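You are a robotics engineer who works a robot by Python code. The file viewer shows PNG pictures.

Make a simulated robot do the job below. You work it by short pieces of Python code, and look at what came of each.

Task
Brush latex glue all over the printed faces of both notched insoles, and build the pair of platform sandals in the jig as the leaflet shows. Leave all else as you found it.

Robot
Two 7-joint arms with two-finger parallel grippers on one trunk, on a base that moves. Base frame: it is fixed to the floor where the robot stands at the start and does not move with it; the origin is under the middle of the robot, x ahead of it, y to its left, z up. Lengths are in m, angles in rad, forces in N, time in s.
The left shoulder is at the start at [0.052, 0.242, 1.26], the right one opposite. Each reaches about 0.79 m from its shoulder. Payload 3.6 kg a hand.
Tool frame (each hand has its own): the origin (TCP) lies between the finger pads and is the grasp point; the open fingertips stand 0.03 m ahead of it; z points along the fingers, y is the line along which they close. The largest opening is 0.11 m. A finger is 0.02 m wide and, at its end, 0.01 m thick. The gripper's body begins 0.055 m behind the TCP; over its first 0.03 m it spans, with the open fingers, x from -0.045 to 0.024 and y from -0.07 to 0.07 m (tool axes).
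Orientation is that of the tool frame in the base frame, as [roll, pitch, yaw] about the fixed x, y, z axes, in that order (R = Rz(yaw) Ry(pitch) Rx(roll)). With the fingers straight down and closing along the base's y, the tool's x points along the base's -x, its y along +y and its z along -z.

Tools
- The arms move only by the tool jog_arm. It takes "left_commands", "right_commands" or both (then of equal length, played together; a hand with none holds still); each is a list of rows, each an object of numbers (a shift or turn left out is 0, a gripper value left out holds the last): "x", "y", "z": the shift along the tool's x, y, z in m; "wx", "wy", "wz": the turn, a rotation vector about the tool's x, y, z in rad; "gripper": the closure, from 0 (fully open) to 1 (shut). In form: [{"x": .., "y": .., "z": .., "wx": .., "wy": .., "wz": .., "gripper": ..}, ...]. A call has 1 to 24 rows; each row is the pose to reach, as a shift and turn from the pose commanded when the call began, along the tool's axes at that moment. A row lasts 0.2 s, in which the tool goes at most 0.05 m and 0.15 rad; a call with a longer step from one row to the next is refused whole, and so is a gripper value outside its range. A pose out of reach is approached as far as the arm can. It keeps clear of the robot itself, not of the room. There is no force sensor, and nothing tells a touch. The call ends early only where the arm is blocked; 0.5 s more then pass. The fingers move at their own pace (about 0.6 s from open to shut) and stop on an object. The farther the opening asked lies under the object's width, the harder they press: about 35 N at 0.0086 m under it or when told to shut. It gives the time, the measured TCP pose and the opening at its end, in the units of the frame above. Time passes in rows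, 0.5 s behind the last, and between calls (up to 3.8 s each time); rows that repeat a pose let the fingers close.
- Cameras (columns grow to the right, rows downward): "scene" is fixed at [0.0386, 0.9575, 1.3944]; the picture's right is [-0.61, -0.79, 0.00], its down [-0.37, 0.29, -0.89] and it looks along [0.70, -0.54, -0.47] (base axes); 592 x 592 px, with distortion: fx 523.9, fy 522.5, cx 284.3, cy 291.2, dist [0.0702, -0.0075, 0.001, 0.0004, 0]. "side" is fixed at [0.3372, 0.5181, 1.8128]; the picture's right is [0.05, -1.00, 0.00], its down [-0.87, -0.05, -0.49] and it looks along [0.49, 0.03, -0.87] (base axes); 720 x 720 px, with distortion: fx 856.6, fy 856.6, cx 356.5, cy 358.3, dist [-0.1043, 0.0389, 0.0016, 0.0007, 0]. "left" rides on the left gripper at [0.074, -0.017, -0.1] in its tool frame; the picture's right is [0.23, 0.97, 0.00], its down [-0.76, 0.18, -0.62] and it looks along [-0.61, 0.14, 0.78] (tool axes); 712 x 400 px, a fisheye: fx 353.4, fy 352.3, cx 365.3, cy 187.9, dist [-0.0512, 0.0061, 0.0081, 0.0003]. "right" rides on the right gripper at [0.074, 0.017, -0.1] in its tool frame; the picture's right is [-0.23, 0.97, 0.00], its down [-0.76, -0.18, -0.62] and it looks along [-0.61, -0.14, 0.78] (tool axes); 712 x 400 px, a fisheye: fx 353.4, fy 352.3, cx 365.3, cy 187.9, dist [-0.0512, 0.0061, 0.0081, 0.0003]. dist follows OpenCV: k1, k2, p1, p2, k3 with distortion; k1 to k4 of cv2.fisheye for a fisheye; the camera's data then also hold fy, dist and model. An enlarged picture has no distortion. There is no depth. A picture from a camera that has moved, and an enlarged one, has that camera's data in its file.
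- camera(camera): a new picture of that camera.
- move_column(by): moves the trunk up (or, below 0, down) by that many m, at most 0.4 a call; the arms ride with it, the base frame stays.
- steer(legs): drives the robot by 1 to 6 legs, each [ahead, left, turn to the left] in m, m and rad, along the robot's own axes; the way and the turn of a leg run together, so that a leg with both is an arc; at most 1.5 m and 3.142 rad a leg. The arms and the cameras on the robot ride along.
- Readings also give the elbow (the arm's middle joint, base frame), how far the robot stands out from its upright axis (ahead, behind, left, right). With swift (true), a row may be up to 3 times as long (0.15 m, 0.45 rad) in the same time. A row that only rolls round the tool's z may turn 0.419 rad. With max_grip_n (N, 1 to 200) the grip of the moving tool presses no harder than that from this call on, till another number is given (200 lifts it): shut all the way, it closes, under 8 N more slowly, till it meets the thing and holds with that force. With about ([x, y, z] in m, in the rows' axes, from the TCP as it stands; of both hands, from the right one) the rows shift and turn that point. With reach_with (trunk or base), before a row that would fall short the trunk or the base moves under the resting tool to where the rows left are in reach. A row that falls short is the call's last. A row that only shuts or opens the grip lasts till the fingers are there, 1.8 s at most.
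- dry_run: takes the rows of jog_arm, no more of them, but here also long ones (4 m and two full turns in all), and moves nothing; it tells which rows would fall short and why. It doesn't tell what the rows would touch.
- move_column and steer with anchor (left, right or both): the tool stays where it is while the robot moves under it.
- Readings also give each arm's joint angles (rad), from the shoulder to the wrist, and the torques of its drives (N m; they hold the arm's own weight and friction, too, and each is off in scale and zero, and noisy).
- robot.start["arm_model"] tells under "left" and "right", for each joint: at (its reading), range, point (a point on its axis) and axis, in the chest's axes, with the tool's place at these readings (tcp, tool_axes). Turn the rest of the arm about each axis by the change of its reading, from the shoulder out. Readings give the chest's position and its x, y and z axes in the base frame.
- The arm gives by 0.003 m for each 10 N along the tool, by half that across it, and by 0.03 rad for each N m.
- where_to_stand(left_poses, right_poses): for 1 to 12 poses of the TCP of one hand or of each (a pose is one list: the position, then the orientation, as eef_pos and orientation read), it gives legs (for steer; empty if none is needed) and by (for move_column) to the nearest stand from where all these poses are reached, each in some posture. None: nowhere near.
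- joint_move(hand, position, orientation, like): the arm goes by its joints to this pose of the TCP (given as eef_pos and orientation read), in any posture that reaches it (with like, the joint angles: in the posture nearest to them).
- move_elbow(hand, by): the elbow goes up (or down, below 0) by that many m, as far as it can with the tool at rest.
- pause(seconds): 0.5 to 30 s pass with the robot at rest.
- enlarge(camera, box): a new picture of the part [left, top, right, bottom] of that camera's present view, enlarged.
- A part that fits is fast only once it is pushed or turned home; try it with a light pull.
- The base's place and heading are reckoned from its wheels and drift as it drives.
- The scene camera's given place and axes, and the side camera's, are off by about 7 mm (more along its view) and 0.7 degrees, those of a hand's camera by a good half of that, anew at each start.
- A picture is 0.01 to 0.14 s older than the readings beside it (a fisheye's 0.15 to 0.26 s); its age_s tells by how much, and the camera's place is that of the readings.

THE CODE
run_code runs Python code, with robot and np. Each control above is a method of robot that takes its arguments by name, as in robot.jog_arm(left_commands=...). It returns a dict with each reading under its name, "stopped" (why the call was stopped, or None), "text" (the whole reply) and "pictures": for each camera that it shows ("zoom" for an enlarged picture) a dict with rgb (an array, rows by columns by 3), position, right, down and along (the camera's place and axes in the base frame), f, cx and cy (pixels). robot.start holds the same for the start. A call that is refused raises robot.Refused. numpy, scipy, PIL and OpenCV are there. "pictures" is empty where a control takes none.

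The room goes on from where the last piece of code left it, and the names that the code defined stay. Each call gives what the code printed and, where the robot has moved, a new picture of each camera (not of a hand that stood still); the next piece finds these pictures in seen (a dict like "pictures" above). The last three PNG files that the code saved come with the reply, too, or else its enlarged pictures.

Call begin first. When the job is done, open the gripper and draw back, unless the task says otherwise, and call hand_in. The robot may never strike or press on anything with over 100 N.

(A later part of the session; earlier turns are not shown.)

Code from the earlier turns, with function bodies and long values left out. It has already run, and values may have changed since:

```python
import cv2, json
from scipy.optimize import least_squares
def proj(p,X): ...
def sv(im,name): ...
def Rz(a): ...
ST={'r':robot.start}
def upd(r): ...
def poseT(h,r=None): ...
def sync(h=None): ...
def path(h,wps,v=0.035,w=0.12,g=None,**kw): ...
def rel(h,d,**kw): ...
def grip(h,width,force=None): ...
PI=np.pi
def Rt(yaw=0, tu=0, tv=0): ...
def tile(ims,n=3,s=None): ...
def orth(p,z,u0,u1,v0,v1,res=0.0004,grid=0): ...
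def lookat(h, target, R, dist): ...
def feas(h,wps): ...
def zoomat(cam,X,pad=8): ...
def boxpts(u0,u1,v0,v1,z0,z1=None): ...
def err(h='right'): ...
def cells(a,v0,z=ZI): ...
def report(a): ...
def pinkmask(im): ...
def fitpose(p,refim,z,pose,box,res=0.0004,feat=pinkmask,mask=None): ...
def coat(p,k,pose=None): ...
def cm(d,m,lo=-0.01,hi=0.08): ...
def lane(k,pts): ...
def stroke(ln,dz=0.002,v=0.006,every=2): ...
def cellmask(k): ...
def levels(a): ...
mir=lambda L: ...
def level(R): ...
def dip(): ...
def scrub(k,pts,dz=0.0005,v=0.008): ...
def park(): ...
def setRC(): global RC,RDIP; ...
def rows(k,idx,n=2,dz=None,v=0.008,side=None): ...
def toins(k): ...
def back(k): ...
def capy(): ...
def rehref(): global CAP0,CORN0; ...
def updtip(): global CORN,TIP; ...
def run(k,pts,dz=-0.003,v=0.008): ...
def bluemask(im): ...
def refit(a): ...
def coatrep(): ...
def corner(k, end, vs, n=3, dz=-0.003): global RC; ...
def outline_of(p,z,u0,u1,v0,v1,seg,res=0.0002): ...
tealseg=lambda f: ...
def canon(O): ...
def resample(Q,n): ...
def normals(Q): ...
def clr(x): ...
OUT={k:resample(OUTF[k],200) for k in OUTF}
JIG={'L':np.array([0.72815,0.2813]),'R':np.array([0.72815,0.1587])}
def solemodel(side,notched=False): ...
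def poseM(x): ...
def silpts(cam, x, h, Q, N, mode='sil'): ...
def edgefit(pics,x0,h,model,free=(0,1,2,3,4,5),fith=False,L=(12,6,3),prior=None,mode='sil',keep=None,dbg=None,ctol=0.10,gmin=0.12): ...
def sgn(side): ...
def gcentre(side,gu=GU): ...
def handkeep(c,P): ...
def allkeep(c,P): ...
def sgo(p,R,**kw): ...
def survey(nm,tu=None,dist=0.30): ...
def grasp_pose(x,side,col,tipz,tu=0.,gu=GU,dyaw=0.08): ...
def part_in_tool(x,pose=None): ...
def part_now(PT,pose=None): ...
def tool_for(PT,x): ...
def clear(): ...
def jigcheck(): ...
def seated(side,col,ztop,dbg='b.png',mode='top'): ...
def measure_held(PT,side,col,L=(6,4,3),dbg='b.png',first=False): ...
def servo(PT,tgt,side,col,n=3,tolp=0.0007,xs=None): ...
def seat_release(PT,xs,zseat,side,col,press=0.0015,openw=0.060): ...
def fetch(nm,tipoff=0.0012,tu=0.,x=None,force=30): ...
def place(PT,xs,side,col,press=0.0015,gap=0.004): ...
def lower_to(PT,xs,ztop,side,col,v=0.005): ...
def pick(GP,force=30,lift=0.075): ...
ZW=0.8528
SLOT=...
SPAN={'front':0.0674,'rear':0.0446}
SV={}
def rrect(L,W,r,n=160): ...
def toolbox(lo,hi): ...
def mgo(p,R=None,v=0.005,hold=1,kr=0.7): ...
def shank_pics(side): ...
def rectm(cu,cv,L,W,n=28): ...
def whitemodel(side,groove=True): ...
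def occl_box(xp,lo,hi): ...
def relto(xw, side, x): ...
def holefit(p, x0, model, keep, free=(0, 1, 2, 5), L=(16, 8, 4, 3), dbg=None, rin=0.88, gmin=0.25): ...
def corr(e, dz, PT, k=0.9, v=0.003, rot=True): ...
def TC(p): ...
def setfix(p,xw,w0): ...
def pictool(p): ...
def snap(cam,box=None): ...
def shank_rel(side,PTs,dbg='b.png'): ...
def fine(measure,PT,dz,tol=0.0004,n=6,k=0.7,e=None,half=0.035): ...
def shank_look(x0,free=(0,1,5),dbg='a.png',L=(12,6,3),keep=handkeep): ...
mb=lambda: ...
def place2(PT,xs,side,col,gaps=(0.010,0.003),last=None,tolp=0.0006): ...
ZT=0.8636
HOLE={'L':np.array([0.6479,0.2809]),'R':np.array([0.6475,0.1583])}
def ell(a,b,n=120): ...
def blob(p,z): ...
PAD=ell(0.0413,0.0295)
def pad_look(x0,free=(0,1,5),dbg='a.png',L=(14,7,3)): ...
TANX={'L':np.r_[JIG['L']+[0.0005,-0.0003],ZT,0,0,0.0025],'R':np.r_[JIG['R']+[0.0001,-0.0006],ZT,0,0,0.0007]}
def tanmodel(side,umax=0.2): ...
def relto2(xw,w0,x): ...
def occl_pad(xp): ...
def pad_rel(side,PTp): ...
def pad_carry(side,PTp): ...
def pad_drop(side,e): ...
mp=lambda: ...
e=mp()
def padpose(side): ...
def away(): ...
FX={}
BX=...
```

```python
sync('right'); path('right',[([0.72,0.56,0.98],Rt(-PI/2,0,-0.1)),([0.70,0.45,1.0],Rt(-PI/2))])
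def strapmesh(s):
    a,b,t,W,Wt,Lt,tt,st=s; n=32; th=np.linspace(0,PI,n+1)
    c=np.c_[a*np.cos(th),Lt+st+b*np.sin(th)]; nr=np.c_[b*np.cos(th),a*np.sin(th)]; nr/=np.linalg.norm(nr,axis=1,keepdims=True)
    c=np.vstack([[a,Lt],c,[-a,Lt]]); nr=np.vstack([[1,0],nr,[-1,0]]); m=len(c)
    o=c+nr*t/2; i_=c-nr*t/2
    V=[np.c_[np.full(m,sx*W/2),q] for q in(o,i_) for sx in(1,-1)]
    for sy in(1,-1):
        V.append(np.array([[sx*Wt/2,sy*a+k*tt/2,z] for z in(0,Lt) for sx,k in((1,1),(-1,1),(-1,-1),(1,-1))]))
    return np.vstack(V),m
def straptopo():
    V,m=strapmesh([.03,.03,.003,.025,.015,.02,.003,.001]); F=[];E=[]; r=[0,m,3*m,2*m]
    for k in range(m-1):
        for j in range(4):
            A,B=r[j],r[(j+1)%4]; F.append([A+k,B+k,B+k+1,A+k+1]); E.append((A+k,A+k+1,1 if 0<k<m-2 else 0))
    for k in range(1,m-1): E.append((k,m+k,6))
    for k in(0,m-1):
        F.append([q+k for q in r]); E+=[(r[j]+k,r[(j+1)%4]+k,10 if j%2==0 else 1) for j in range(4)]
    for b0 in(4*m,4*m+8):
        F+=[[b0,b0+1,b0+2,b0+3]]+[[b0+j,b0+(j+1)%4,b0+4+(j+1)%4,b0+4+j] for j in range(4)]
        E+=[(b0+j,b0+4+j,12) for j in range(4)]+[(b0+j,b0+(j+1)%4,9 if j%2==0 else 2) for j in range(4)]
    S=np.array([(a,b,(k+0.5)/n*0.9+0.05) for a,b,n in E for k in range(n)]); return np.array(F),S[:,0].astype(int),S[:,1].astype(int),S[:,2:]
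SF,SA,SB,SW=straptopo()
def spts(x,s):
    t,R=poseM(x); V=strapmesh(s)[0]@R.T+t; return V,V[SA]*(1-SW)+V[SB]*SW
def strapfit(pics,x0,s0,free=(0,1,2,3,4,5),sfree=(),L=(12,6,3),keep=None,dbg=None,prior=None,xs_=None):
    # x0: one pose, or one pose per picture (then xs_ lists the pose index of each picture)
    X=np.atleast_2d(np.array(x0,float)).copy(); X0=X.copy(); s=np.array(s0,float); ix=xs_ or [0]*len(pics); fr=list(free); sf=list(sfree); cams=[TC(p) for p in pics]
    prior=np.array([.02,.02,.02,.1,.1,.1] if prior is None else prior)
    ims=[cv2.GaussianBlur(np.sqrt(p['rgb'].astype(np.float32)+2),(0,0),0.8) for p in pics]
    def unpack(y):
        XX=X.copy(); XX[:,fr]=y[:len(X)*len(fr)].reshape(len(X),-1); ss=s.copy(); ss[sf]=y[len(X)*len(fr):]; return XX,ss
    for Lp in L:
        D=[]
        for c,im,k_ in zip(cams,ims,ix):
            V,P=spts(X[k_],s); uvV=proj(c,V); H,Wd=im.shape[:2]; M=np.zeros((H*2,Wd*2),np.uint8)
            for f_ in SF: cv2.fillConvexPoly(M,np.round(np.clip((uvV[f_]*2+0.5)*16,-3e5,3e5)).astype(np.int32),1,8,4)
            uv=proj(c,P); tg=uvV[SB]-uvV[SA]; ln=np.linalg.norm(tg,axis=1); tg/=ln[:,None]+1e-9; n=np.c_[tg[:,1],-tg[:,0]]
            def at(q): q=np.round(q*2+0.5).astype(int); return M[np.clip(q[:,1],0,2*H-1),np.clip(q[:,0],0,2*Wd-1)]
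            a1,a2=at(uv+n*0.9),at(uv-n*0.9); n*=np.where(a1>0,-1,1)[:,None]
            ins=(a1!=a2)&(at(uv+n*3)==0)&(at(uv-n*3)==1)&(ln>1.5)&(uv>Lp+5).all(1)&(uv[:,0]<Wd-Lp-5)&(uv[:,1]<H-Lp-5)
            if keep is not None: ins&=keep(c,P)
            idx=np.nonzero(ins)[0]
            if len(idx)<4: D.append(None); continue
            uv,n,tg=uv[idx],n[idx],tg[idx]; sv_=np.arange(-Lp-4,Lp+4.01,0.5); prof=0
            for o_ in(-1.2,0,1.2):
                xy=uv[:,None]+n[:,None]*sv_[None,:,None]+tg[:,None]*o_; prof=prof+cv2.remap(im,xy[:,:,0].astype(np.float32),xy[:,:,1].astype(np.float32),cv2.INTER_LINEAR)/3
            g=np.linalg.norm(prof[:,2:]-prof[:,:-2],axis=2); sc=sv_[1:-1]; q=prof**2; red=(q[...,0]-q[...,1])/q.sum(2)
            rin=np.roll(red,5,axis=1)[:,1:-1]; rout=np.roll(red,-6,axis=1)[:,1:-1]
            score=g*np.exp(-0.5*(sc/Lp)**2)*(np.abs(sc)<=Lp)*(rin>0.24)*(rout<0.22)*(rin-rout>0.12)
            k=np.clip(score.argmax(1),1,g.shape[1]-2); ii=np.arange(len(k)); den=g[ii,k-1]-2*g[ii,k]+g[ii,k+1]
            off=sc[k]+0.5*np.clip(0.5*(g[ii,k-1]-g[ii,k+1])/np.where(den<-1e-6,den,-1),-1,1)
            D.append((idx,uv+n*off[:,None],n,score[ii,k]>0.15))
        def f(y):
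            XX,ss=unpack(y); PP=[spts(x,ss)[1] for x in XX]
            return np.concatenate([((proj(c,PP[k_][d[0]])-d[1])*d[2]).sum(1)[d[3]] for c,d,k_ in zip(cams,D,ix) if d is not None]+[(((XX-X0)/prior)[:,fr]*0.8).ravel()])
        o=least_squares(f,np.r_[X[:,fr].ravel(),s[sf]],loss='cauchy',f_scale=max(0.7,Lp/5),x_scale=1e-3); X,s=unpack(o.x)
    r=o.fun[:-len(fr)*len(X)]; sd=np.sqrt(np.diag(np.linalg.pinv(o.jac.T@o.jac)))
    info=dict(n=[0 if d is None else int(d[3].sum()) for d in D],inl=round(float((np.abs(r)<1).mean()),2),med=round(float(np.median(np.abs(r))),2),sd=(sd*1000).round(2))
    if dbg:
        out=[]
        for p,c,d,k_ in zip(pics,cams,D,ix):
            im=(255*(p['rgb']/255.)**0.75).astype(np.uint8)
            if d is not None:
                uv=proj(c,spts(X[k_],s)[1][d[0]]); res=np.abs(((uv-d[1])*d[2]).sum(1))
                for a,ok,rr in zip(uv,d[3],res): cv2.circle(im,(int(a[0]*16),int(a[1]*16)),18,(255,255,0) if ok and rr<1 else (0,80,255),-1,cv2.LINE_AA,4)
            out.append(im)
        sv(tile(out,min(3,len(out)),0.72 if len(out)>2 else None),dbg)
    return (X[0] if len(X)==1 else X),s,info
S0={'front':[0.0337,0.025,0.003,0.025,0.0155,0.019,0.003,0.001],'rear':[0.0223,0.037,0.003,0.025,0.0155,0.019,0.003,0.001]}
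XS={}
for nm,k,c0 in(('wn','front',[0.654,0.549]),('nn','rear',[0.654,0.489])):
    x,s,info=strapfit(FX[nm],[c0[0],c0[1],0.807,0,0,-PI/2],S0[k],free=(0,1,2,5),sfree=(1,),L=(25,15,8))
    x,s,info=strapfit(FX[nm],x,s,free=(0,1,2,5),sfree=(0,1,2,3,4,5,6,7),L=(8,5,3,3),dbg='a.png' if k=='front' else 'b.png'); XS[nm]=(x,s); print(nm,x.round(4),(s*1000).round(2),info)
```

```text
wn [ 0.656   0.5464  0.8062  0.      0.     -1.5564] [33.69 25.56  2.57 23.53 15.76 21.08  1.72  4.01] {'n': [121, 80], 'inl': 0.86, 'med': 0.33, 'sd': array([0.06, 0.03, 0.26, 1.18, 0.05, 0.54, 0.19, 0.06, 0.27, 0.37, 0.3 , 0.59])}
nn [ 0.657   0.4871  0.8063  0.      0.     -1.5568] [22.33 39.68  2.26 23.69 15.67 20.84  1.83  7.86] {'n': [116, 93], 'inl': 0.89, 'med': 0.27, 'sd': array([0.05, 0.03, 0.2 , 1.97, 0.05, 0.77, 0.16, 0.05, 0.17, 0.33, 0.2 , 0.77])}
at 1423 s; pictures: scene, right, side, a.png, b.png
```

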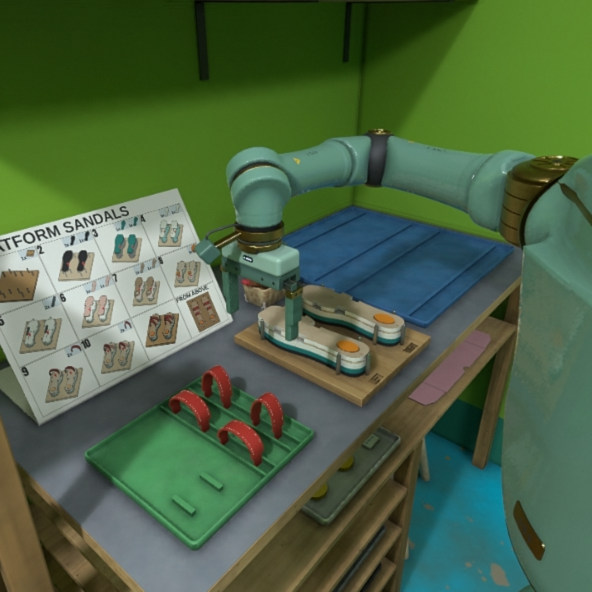

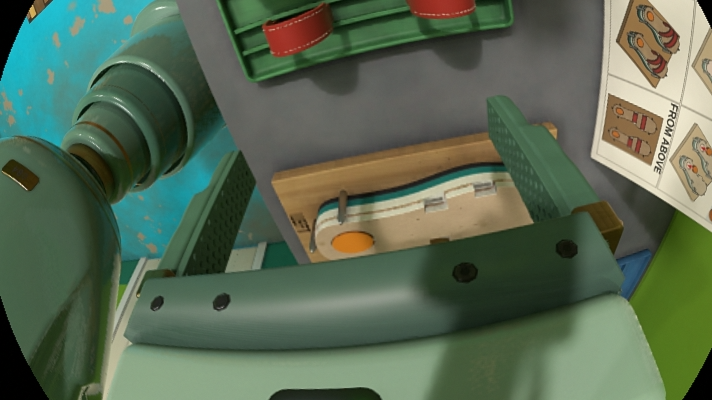

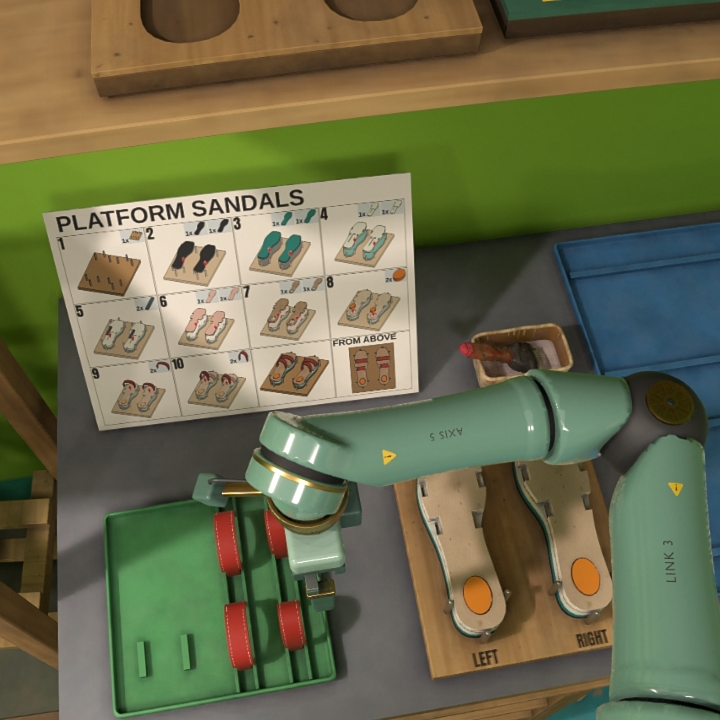

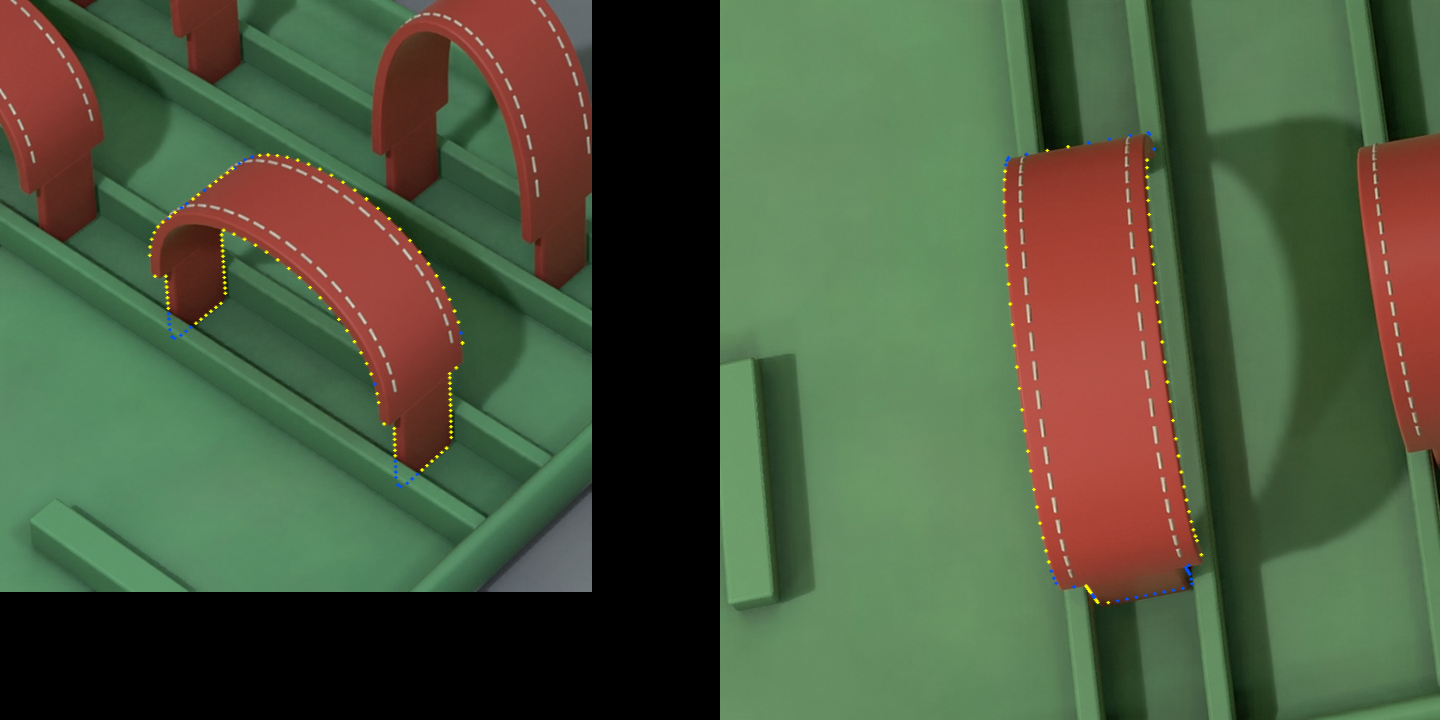

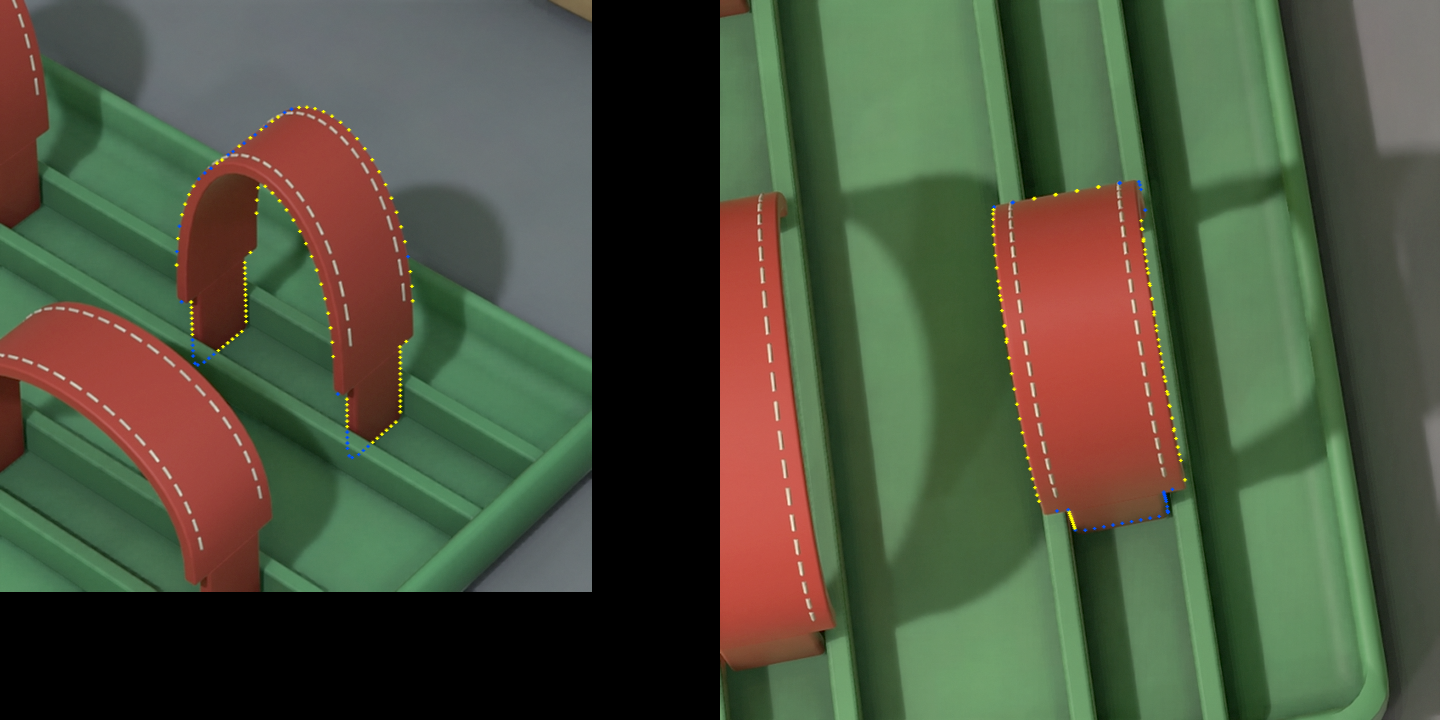

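```python
SP={}
for nm,k,c0 in(('wf','front',[0.765,0.548]),('nf','rear',[0.772,0.489])):
    s=XS['wn' if k=='front' else 'nn'][1]
    x,s,info=strapfit(FX[nm],[c0[0],c0[1],0.8062,0,0,-1.5565],s,free=(0,1,2,5),L=(30,18,8,4,3)); XS[nm]=(x,s); print(nm,x.round(4),info)
HX={}
for k,n_,f_ in(('front','wn','wf'),('rear','nn','nf')):
    hp=[(SV['wn1'],n_),(SV['wf1'],f_),(SV['B1'],n_),(SV['B2'],n_)]; xs0=[]
    for p,nm in hp:
        x,_,info=strapfit([p],XS[nm][0]+[0,0.003,0,0,0,0],XS[nm][1],free=(0,1,2,5),L=(25,15,8,4),keep=handkeep); xs0.append(x); print(nm,x.round(4),info['n'],info['inl'])
    X,s,info=strapfit(FX[n_]+FX[f_]+[p for p,_ in hp],[XS[n_][0],XS[f_][0]]+xs0,XS[n_][1],free=(0,1,2,5),sfree=(0,1,2,3,4,5,6,7),L=(5,3,3),xs_=[0,0,1,1,2,3,4,5],dbg='a.png' if k=='front' else 'b.png')
    SP[k]=s; HX[k]=X; print(k,(s*1000).round(2),info['n'],info['inl'],info['med'],info['sd'][-8:]); print(X.round(4))
```

```text
wf [ 0.7646  0.5481  0.8062  0.      0.     -1.5541] {'n': [117, 95], 'inl': 0.84, 'med': 0.31, 'sd': array([0.05, 0.02, 0.07, 0.92])}
nf [ 0.7656  0.4888  0.8063  0.      0.     -1.556 ] {'n': [110, 114], 'inl': 0.79, 'med': 0.4, 'sd': array([0.06, 0.03, 0.09, 1.58])}
wn [ 0.6533  0.5477  0.8037  0.      0.     -1.5613] [124] 0.53
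wf [ 0.7649  0.5495  0.8045  0.      0.     -1.5505] [116] 0.56
wn [ 0.6548  0.5507  0.8048  0.      0.     -1.5576] [87] 0.82
wn [ 0.6556  0.5497  0.8034  0.      0.     -1.5568] [79] 0.84
front [33.67 25.23  2.51 23.58 14.66 20.35  2.95  4.23] [119, 80, 117, 99, 109, 115, 90, 77] 0.82 0.36 [0.04 0.17 0.06 0.04 0.11 0.21 0.07 0.25]
[[ 0.656   0.5464  0.8071  0.      0.     -1.5564]
 [ 0.7646  0.5481  0.807   0.      0.     -1.5555]
 [ 0.6538  0.5496  0.8057  0.      0.     -1.5602]
 [ 0.7653  0.5511  0.8063  0.      0.     -1.5564]
 [ 0.6547  0.5508  0.8054  0.      0.     -1.5564]
 [ 0.6556  0.5497  0.804   0.      0.     -1.5568]]
nn [ 0.6543  0.4889  0.8042  0.      0.     -1.5666] [92] 0.57
nf [ 0.7655  0.4892  0.8041  0.      0.     -1.5691] [92] 0.64
nn [ 0.6556  0.491   0.8058  0.      0.     -1.5549] [75] 0.92
nn [ 0.6532  0.4894  0.7873  0.      0.     -1.4475] [52] 0.31
rear [22.36 39.71  2.4  23.67 15.41 20.86  2.07  7.58] [114, 92, 113, 108, 88, 89, 67, 48] 0.79 0.45 [0.04 0.41 0.08 0.04 0.12 0.23 0.13 0.43]
[[ 0.6569  0.4871  0.8064  0.      0.     -1.5574]
 [ 0.7656  0.4888  0.8065  0.      0.     -1.5567]
 [ 0.6542  0.488   0.8042  0.      0.     -1.5679]
 [ 0.7653  0.488   0.804   0.      0.     -1.5728]
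 [ 0.6556  0.491   0.8058  0.      0.     -1.5563]
 [ 0.6528  0.4895  0.7854  0.      0.     -1.447 ]]
at 1423 s; pictures: a.png, b.png
```

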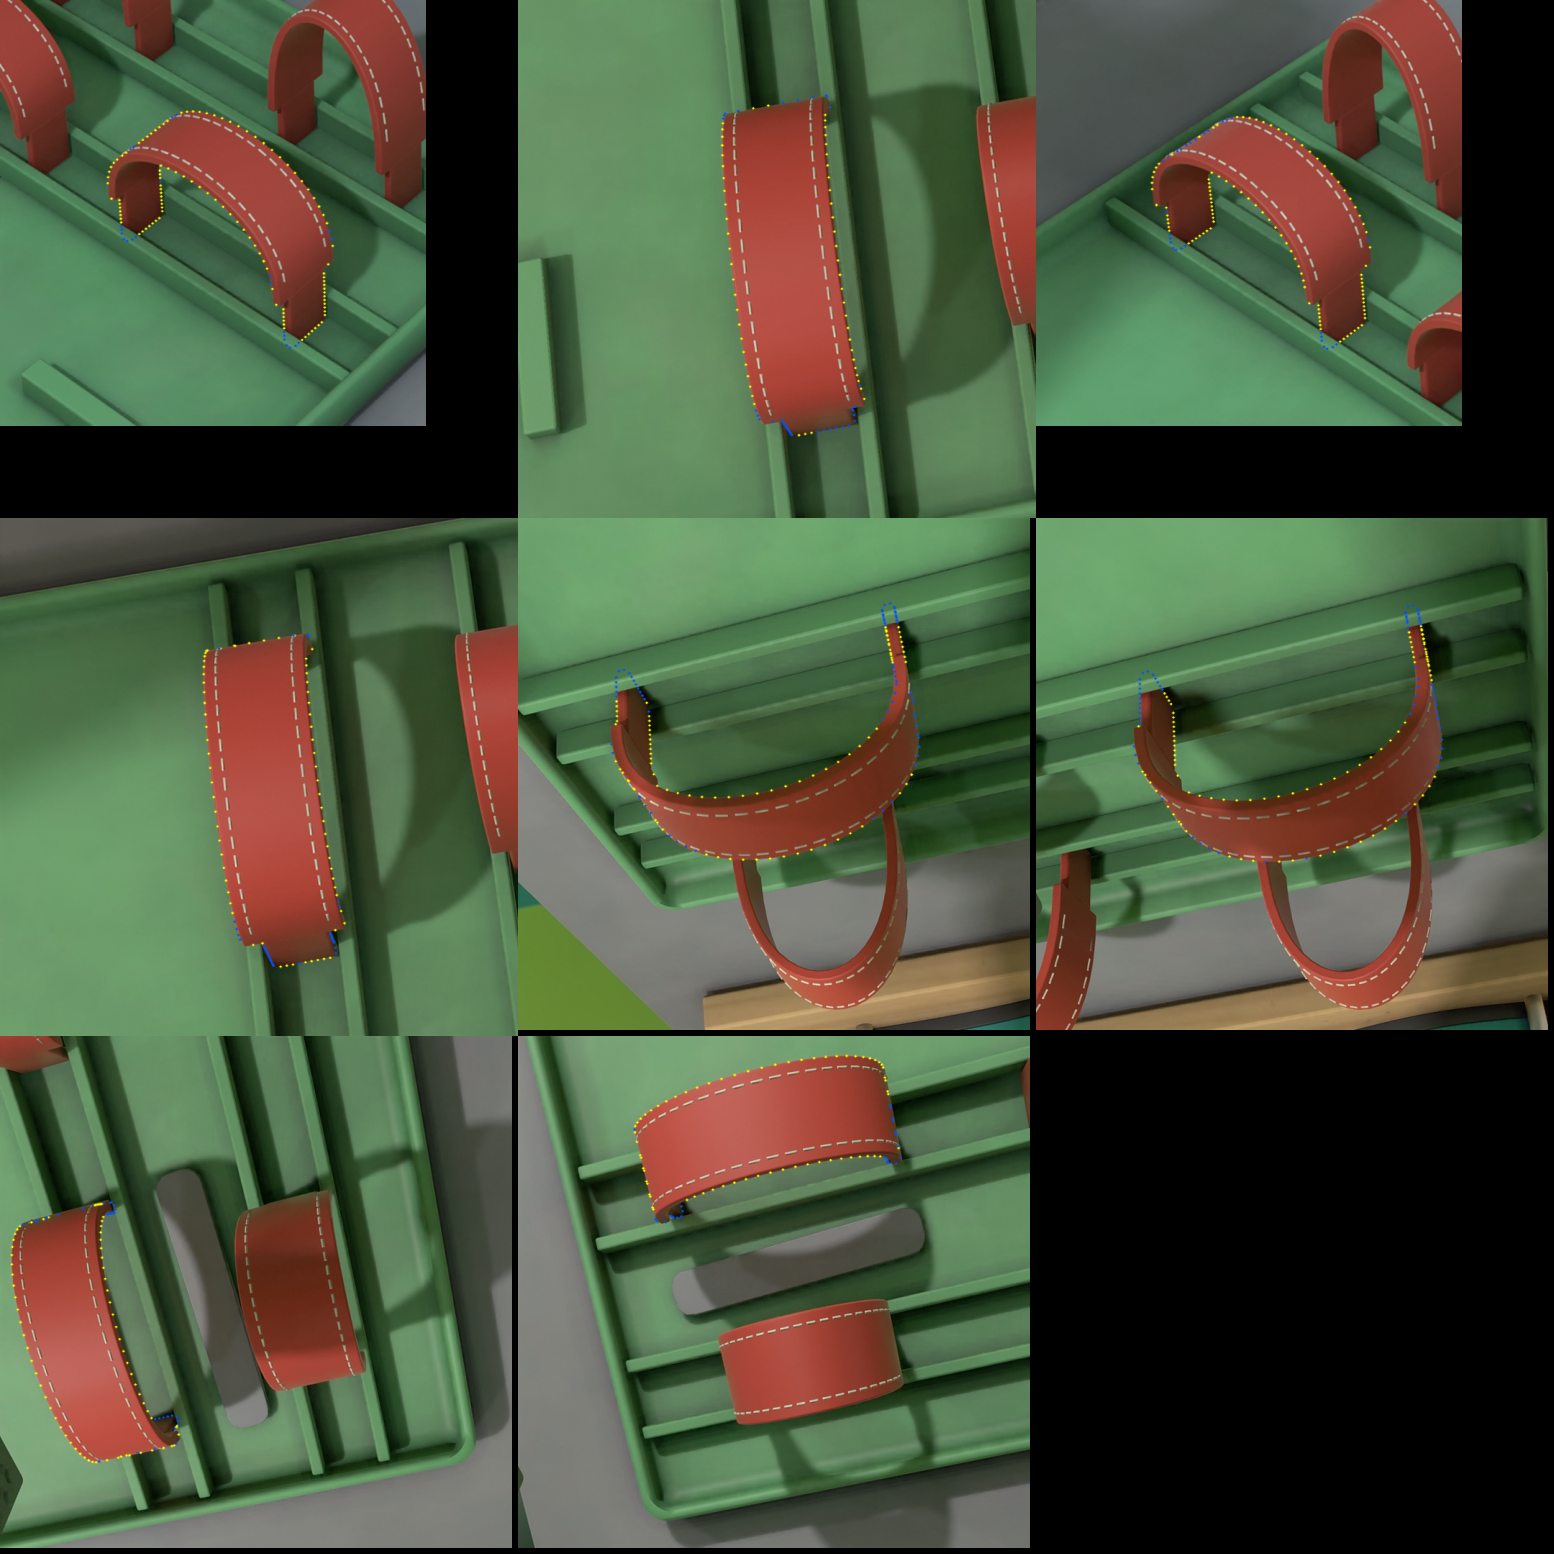

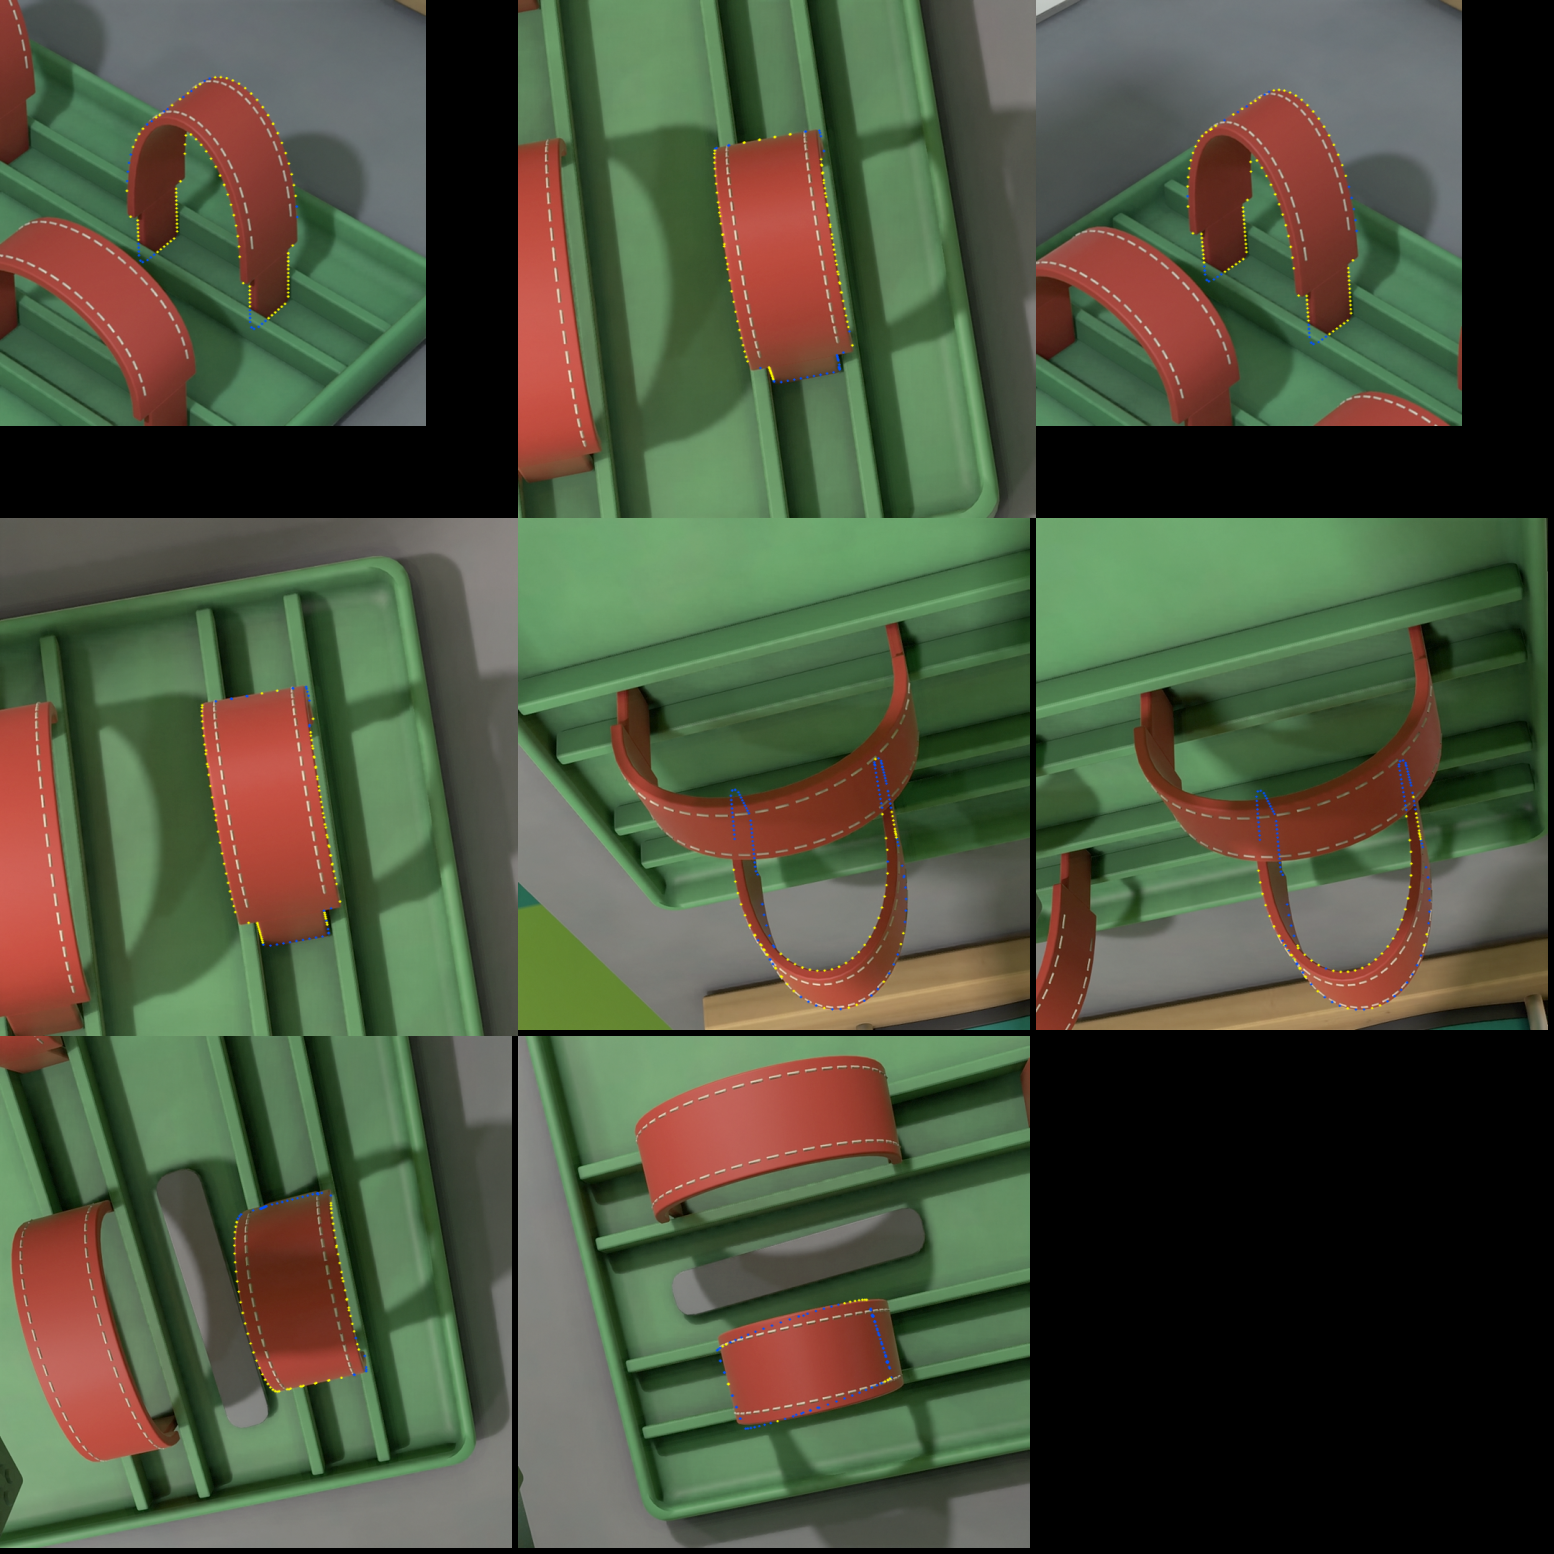

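```python
SP['front']=np.array([33.68,25.2,2.6,23.6,14.8,20.4,2.85,4.2])/1000; SP['rear']=np.array([22.33,39.7,2.55,23.6,14.8,20.5,2.8,7.8])/1000
away()
SD={}
for s in 'LR':
    v0=JIG[s][1]; SD[s]=[zoomat('side',boxpts(0.715,0.797,v0-0.044,v0+0.044,ZW,ZT))]
for s in 'RL':
    v0=JIG[s][1]; R=Rt(PI,0.5,-0.09); pp=lookat('right',[0.756,v0,ZW],R,0.26); sgo(pp,R); upd(robot.pause(seconds=0.5))
    SD[s].append(zoomat('right',boxpts(0.712,0.80,v0-0.046,v0+0.046,ZW,ZT))); print(TC(SD[s][1])['position'])
ims=[]
for s in 'LR':
    v0=JIG[s][1]
    for p in SD[s]:
        im=(255*(orth(p,ZW,0.715,0.797,v0-0.044,v0+0.044,res=0.000125)/255.)**0.7).astype(np.uint8)
        for k in('front','rear'):
            for sg in(1,-1):
                c=SLOT[s,k]+[0,sg*SPAN[k]/2]; a=((v0+0.044-c[1]-0.00205)/0.000125,(0.797-c[0]-0.0084)/0.000125); b=(a[0]+0.0041/0.000125,a[1]+0.0168/0.000125)
                for q in(a,b,(a[0],b[1]),(b[0],a[1])): cv2.circle(im,(int(q[0]*16),int(q[1]*16)),28,(255,0,0),-1,cv2.LINE_AA,4)
        ims.append(im)
sv(tile(ims,2),'a.png')
```

```text
[0.7447 0.1449 1.1172]
[0.7428 0.2706 1.1134]
at 1430 s; pictures: scene, right, side, a.png
```

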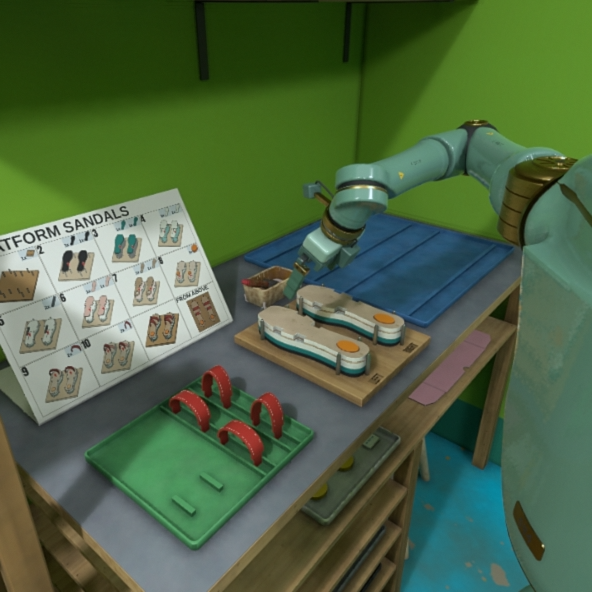

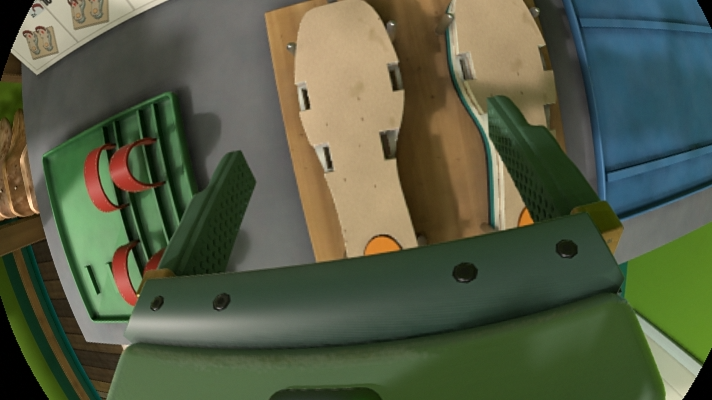

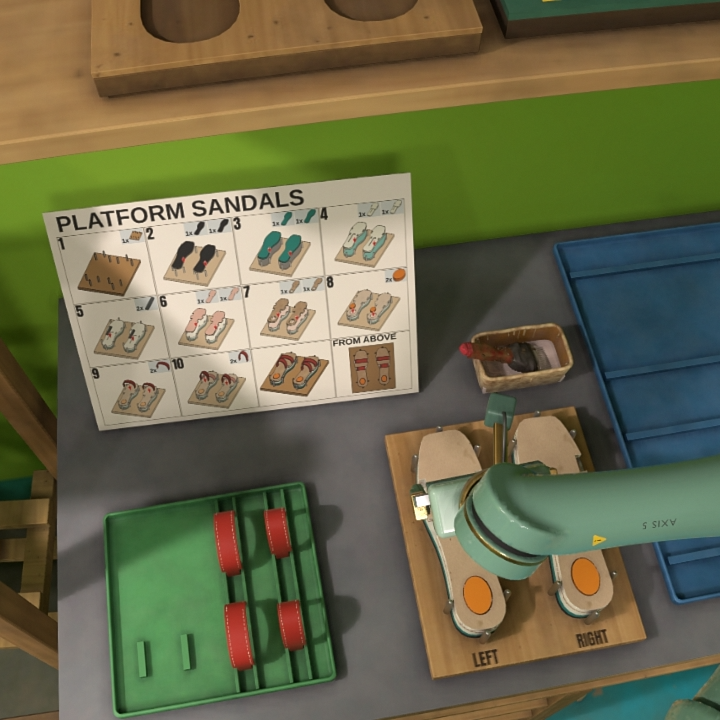

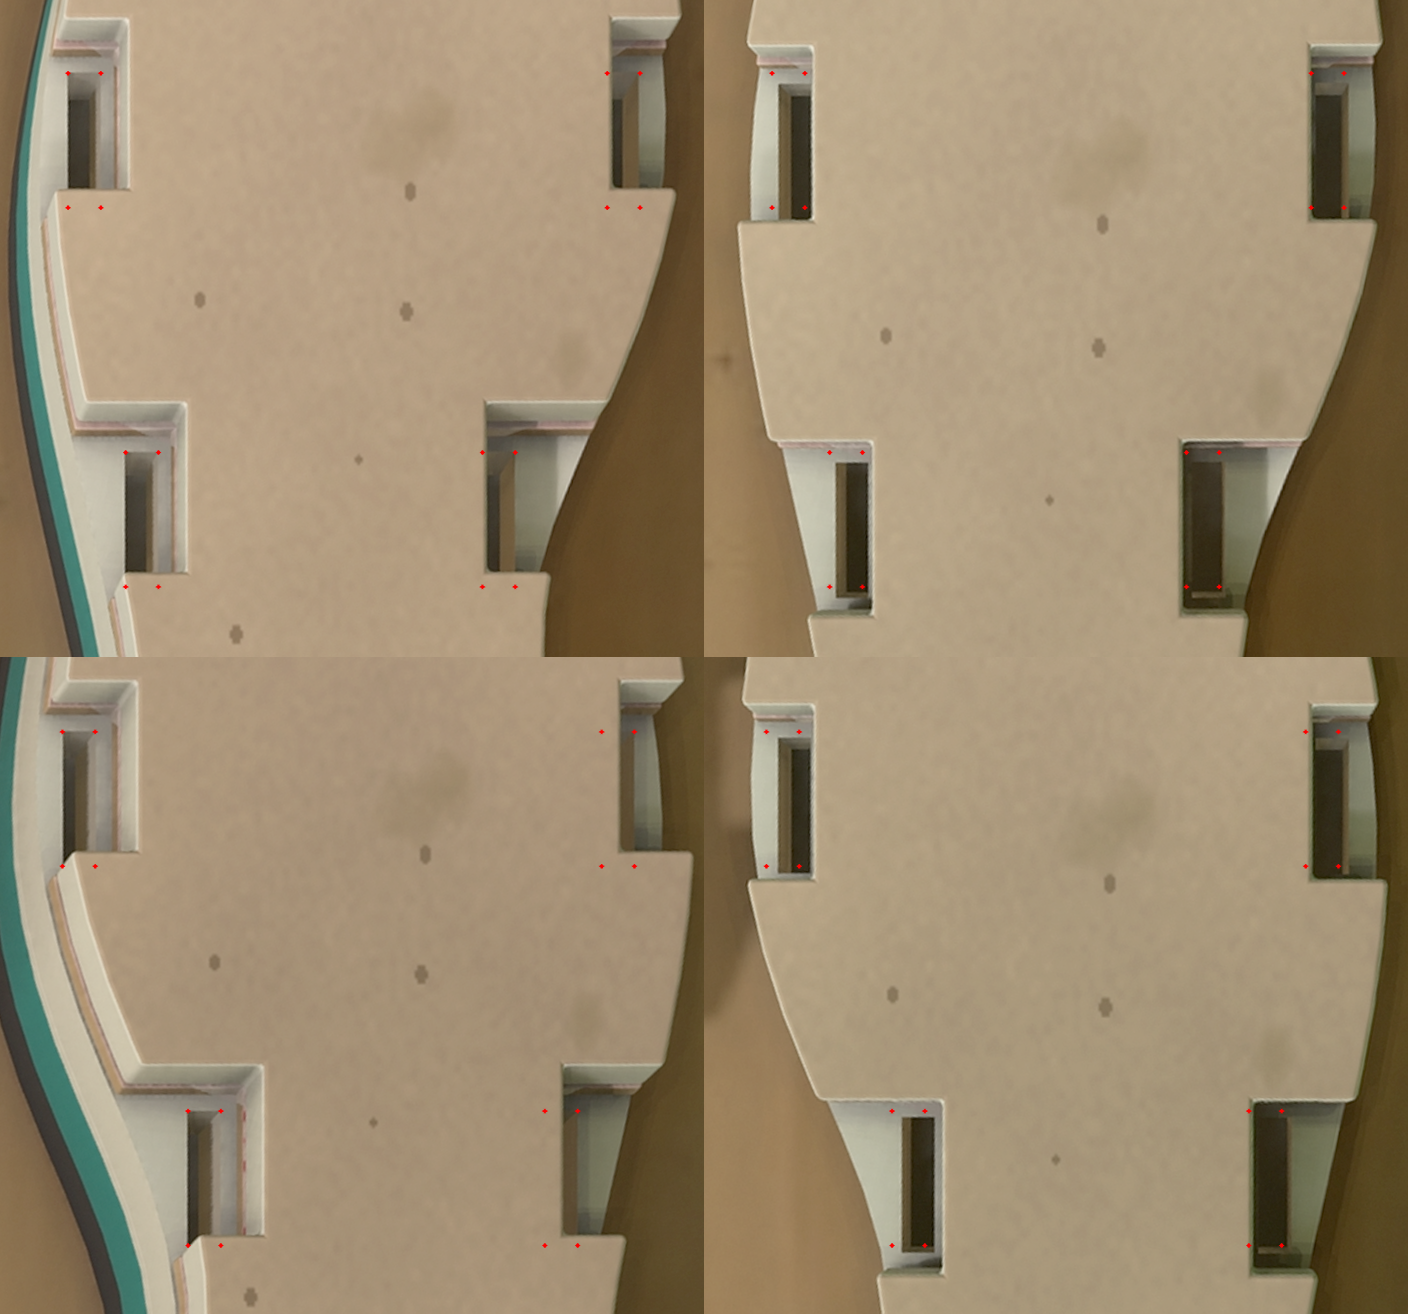

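```python
NW={'front':0.02975,'rear':0.0183}
def notchpts(side,k,c,hw,hl=0.0106):
    Qs=[];Ns=[]; O=OUT[side]@Rz(TANX[side][5])[:2,:2].T+TANX[side][:2]
    for sg in(1,-1):
        u=np.linspace(-hl+0.0012,hl-0.0012,14); Qs.append(np.c_[c[0]+u,np.full(14,c[1]+sg*hw)]); Ns.append(np.tile([0,sg],(14,1)))
        for su in(1,-1):
            uu=c[0]+su*hl; o=O[(O[:,1]-c[1])*sg>0]; o=o[np.argsort(o[:,0])]; ve=abs(np.interp(uu,o[:,0],o[:,1])-c[1])
            v=np.arange(hw+0.0012,ve-0.001,0.0009); Qs.append(np.c_[np.full(len(v),uu),c[1]+sg*v]); Ns.append(np.tile([-su,0],(len(v),1)))
    return np.vstack(Qs),np.vstack(Ns).astype(float)
NC={}
for s in 'LR':
    for k in('front','rear'):
        Q,N=notchpts(s,k,SLOT[s,k],NW[k]); x0=np.r_[SLOT[s,k],ZT,0,0,0]
        x,i2=edgefit([SD[s][0]],x0,0,(Q-SLOT[s,k],N),free=(0,1,5),mode='top',L=(8,4,3),ctol=0.06,gmin=0.12,dbg='b.png'); NC[s,k]=x[:6]; print(s,k,((x[:6]-x0)*1000).round(2),i2['n'],i2['inl'],i2['med'])
def tanmodel2(side):
    Q,N=solemodel(side,True); ok=(Q[:,0]>-0.06)&(Q[:,0]<0.11); Qs=[Q[ok]]; Ns=[N[ok]]; R2=Rz(TANX[side][5])[:2,:2]
    for k in('front','rear'):
        q,n=notchpts(side,k,NC[side,k][:2],NW[k]); Qs.append((q-TANX[side][:2])@R2); Ns.append(n@R2)
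    return np.vstack(Qs),np.vstack(Ns)
for s in 'LR':
    for p in SD[s]:
        x,i2=edgefit([p],TANX[s],0,tanmodel2(s),free=(0,1,5) if p['cam']=='side' else (0,1,2,5),mode='top',L=(14,8,4,3),ctol=0.06,gmin=0.12,dbg='c.png'); print(s,p['cam'],((x[:6]-TANX[s])*1000).round(2),i2['n'],i2['inl'],i2['med'])
def strap_look(x0,k,free=(0,1,2,5),L=(16,8,4,3),dbg='a.png'):
    upd(robot.pause(seconds=0.5)); V=spts(x0,SP[k])[0]; p=zoomat('right',V); ST['sp']=p
    x,_,info=strapfit([p],x0,SP[k],free=free,L=L,keep=handkeep,dbg=dbg); t,R=p['tool']
    print('strap',x.round(4),'in tool',((x[:3]-t)@R*1000).round(1),info['n'],info['inl'],info['med']); return x
def strap_hover(x0,k):
    R=Rz(x0[5]+PI/2)@Rt(-PI/2); sync('right'); grip('right',SPAN[k]+0.016); top=x0[2]+SP[k][5]+SP[k][7]+SP[k][1]
    wps=[([0.70,0.42,0.98],Rt(-PI/2-0.3)),([x0[0],x0[1],0.96],R),([x0[0],x0[1],x0[2]+0.049+0.022],R,0.012)]
    if not feas('right',[(w[0],w[1]) for w in wps]+[([x0[0],x0[1],0.85],R)]): raise RuntimeError('way')
    path('right',wps); print(err()); return strap_look(x0,k)
xw_=strap_hover(np.array([0.654,0.550,0.8055,0,0,-1.5565]),'front')
```

```text
L front [ 0.45 -0.16  0.    0.    0.    0.71] [58] 0.72 0.33
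L rear [ 0.4  -0.12  0.    0.    0.    1.21] [69] 0.72 0.32
R front [ 0.06 -0.46  0.    0.    0.    3.71] [58] 0.88 0.35
R rear [-0.12 -0.4   0.    0.    0.    0.19] [69] 0.86 0.31
L side [0.01 0.14 0.   0.   0.   0.08] [183] 0.61 0.79
L right [-1.21 -0.49 -0.41  0.    0.    0.59] [179] 0.65 0.47
R side [-0.01  0.07  0.    0.    0.   -0.64] [186] 0.77 0.55
R right [-0.69 -1.14  0.67  0.    0.   -2.62] [178] 0.58 0.69
[ 2.7 -2.6  3.1  0.  -0.6 -1.9]
strap [ 0.6542  0.5489  0.8044  0.      0.     -1.5554] in tool [ 1.   0.2 75.5] [69] 0.84 0.41
at 1437 s; pictures: scene, right, side, b.png, c.png, a.png
```

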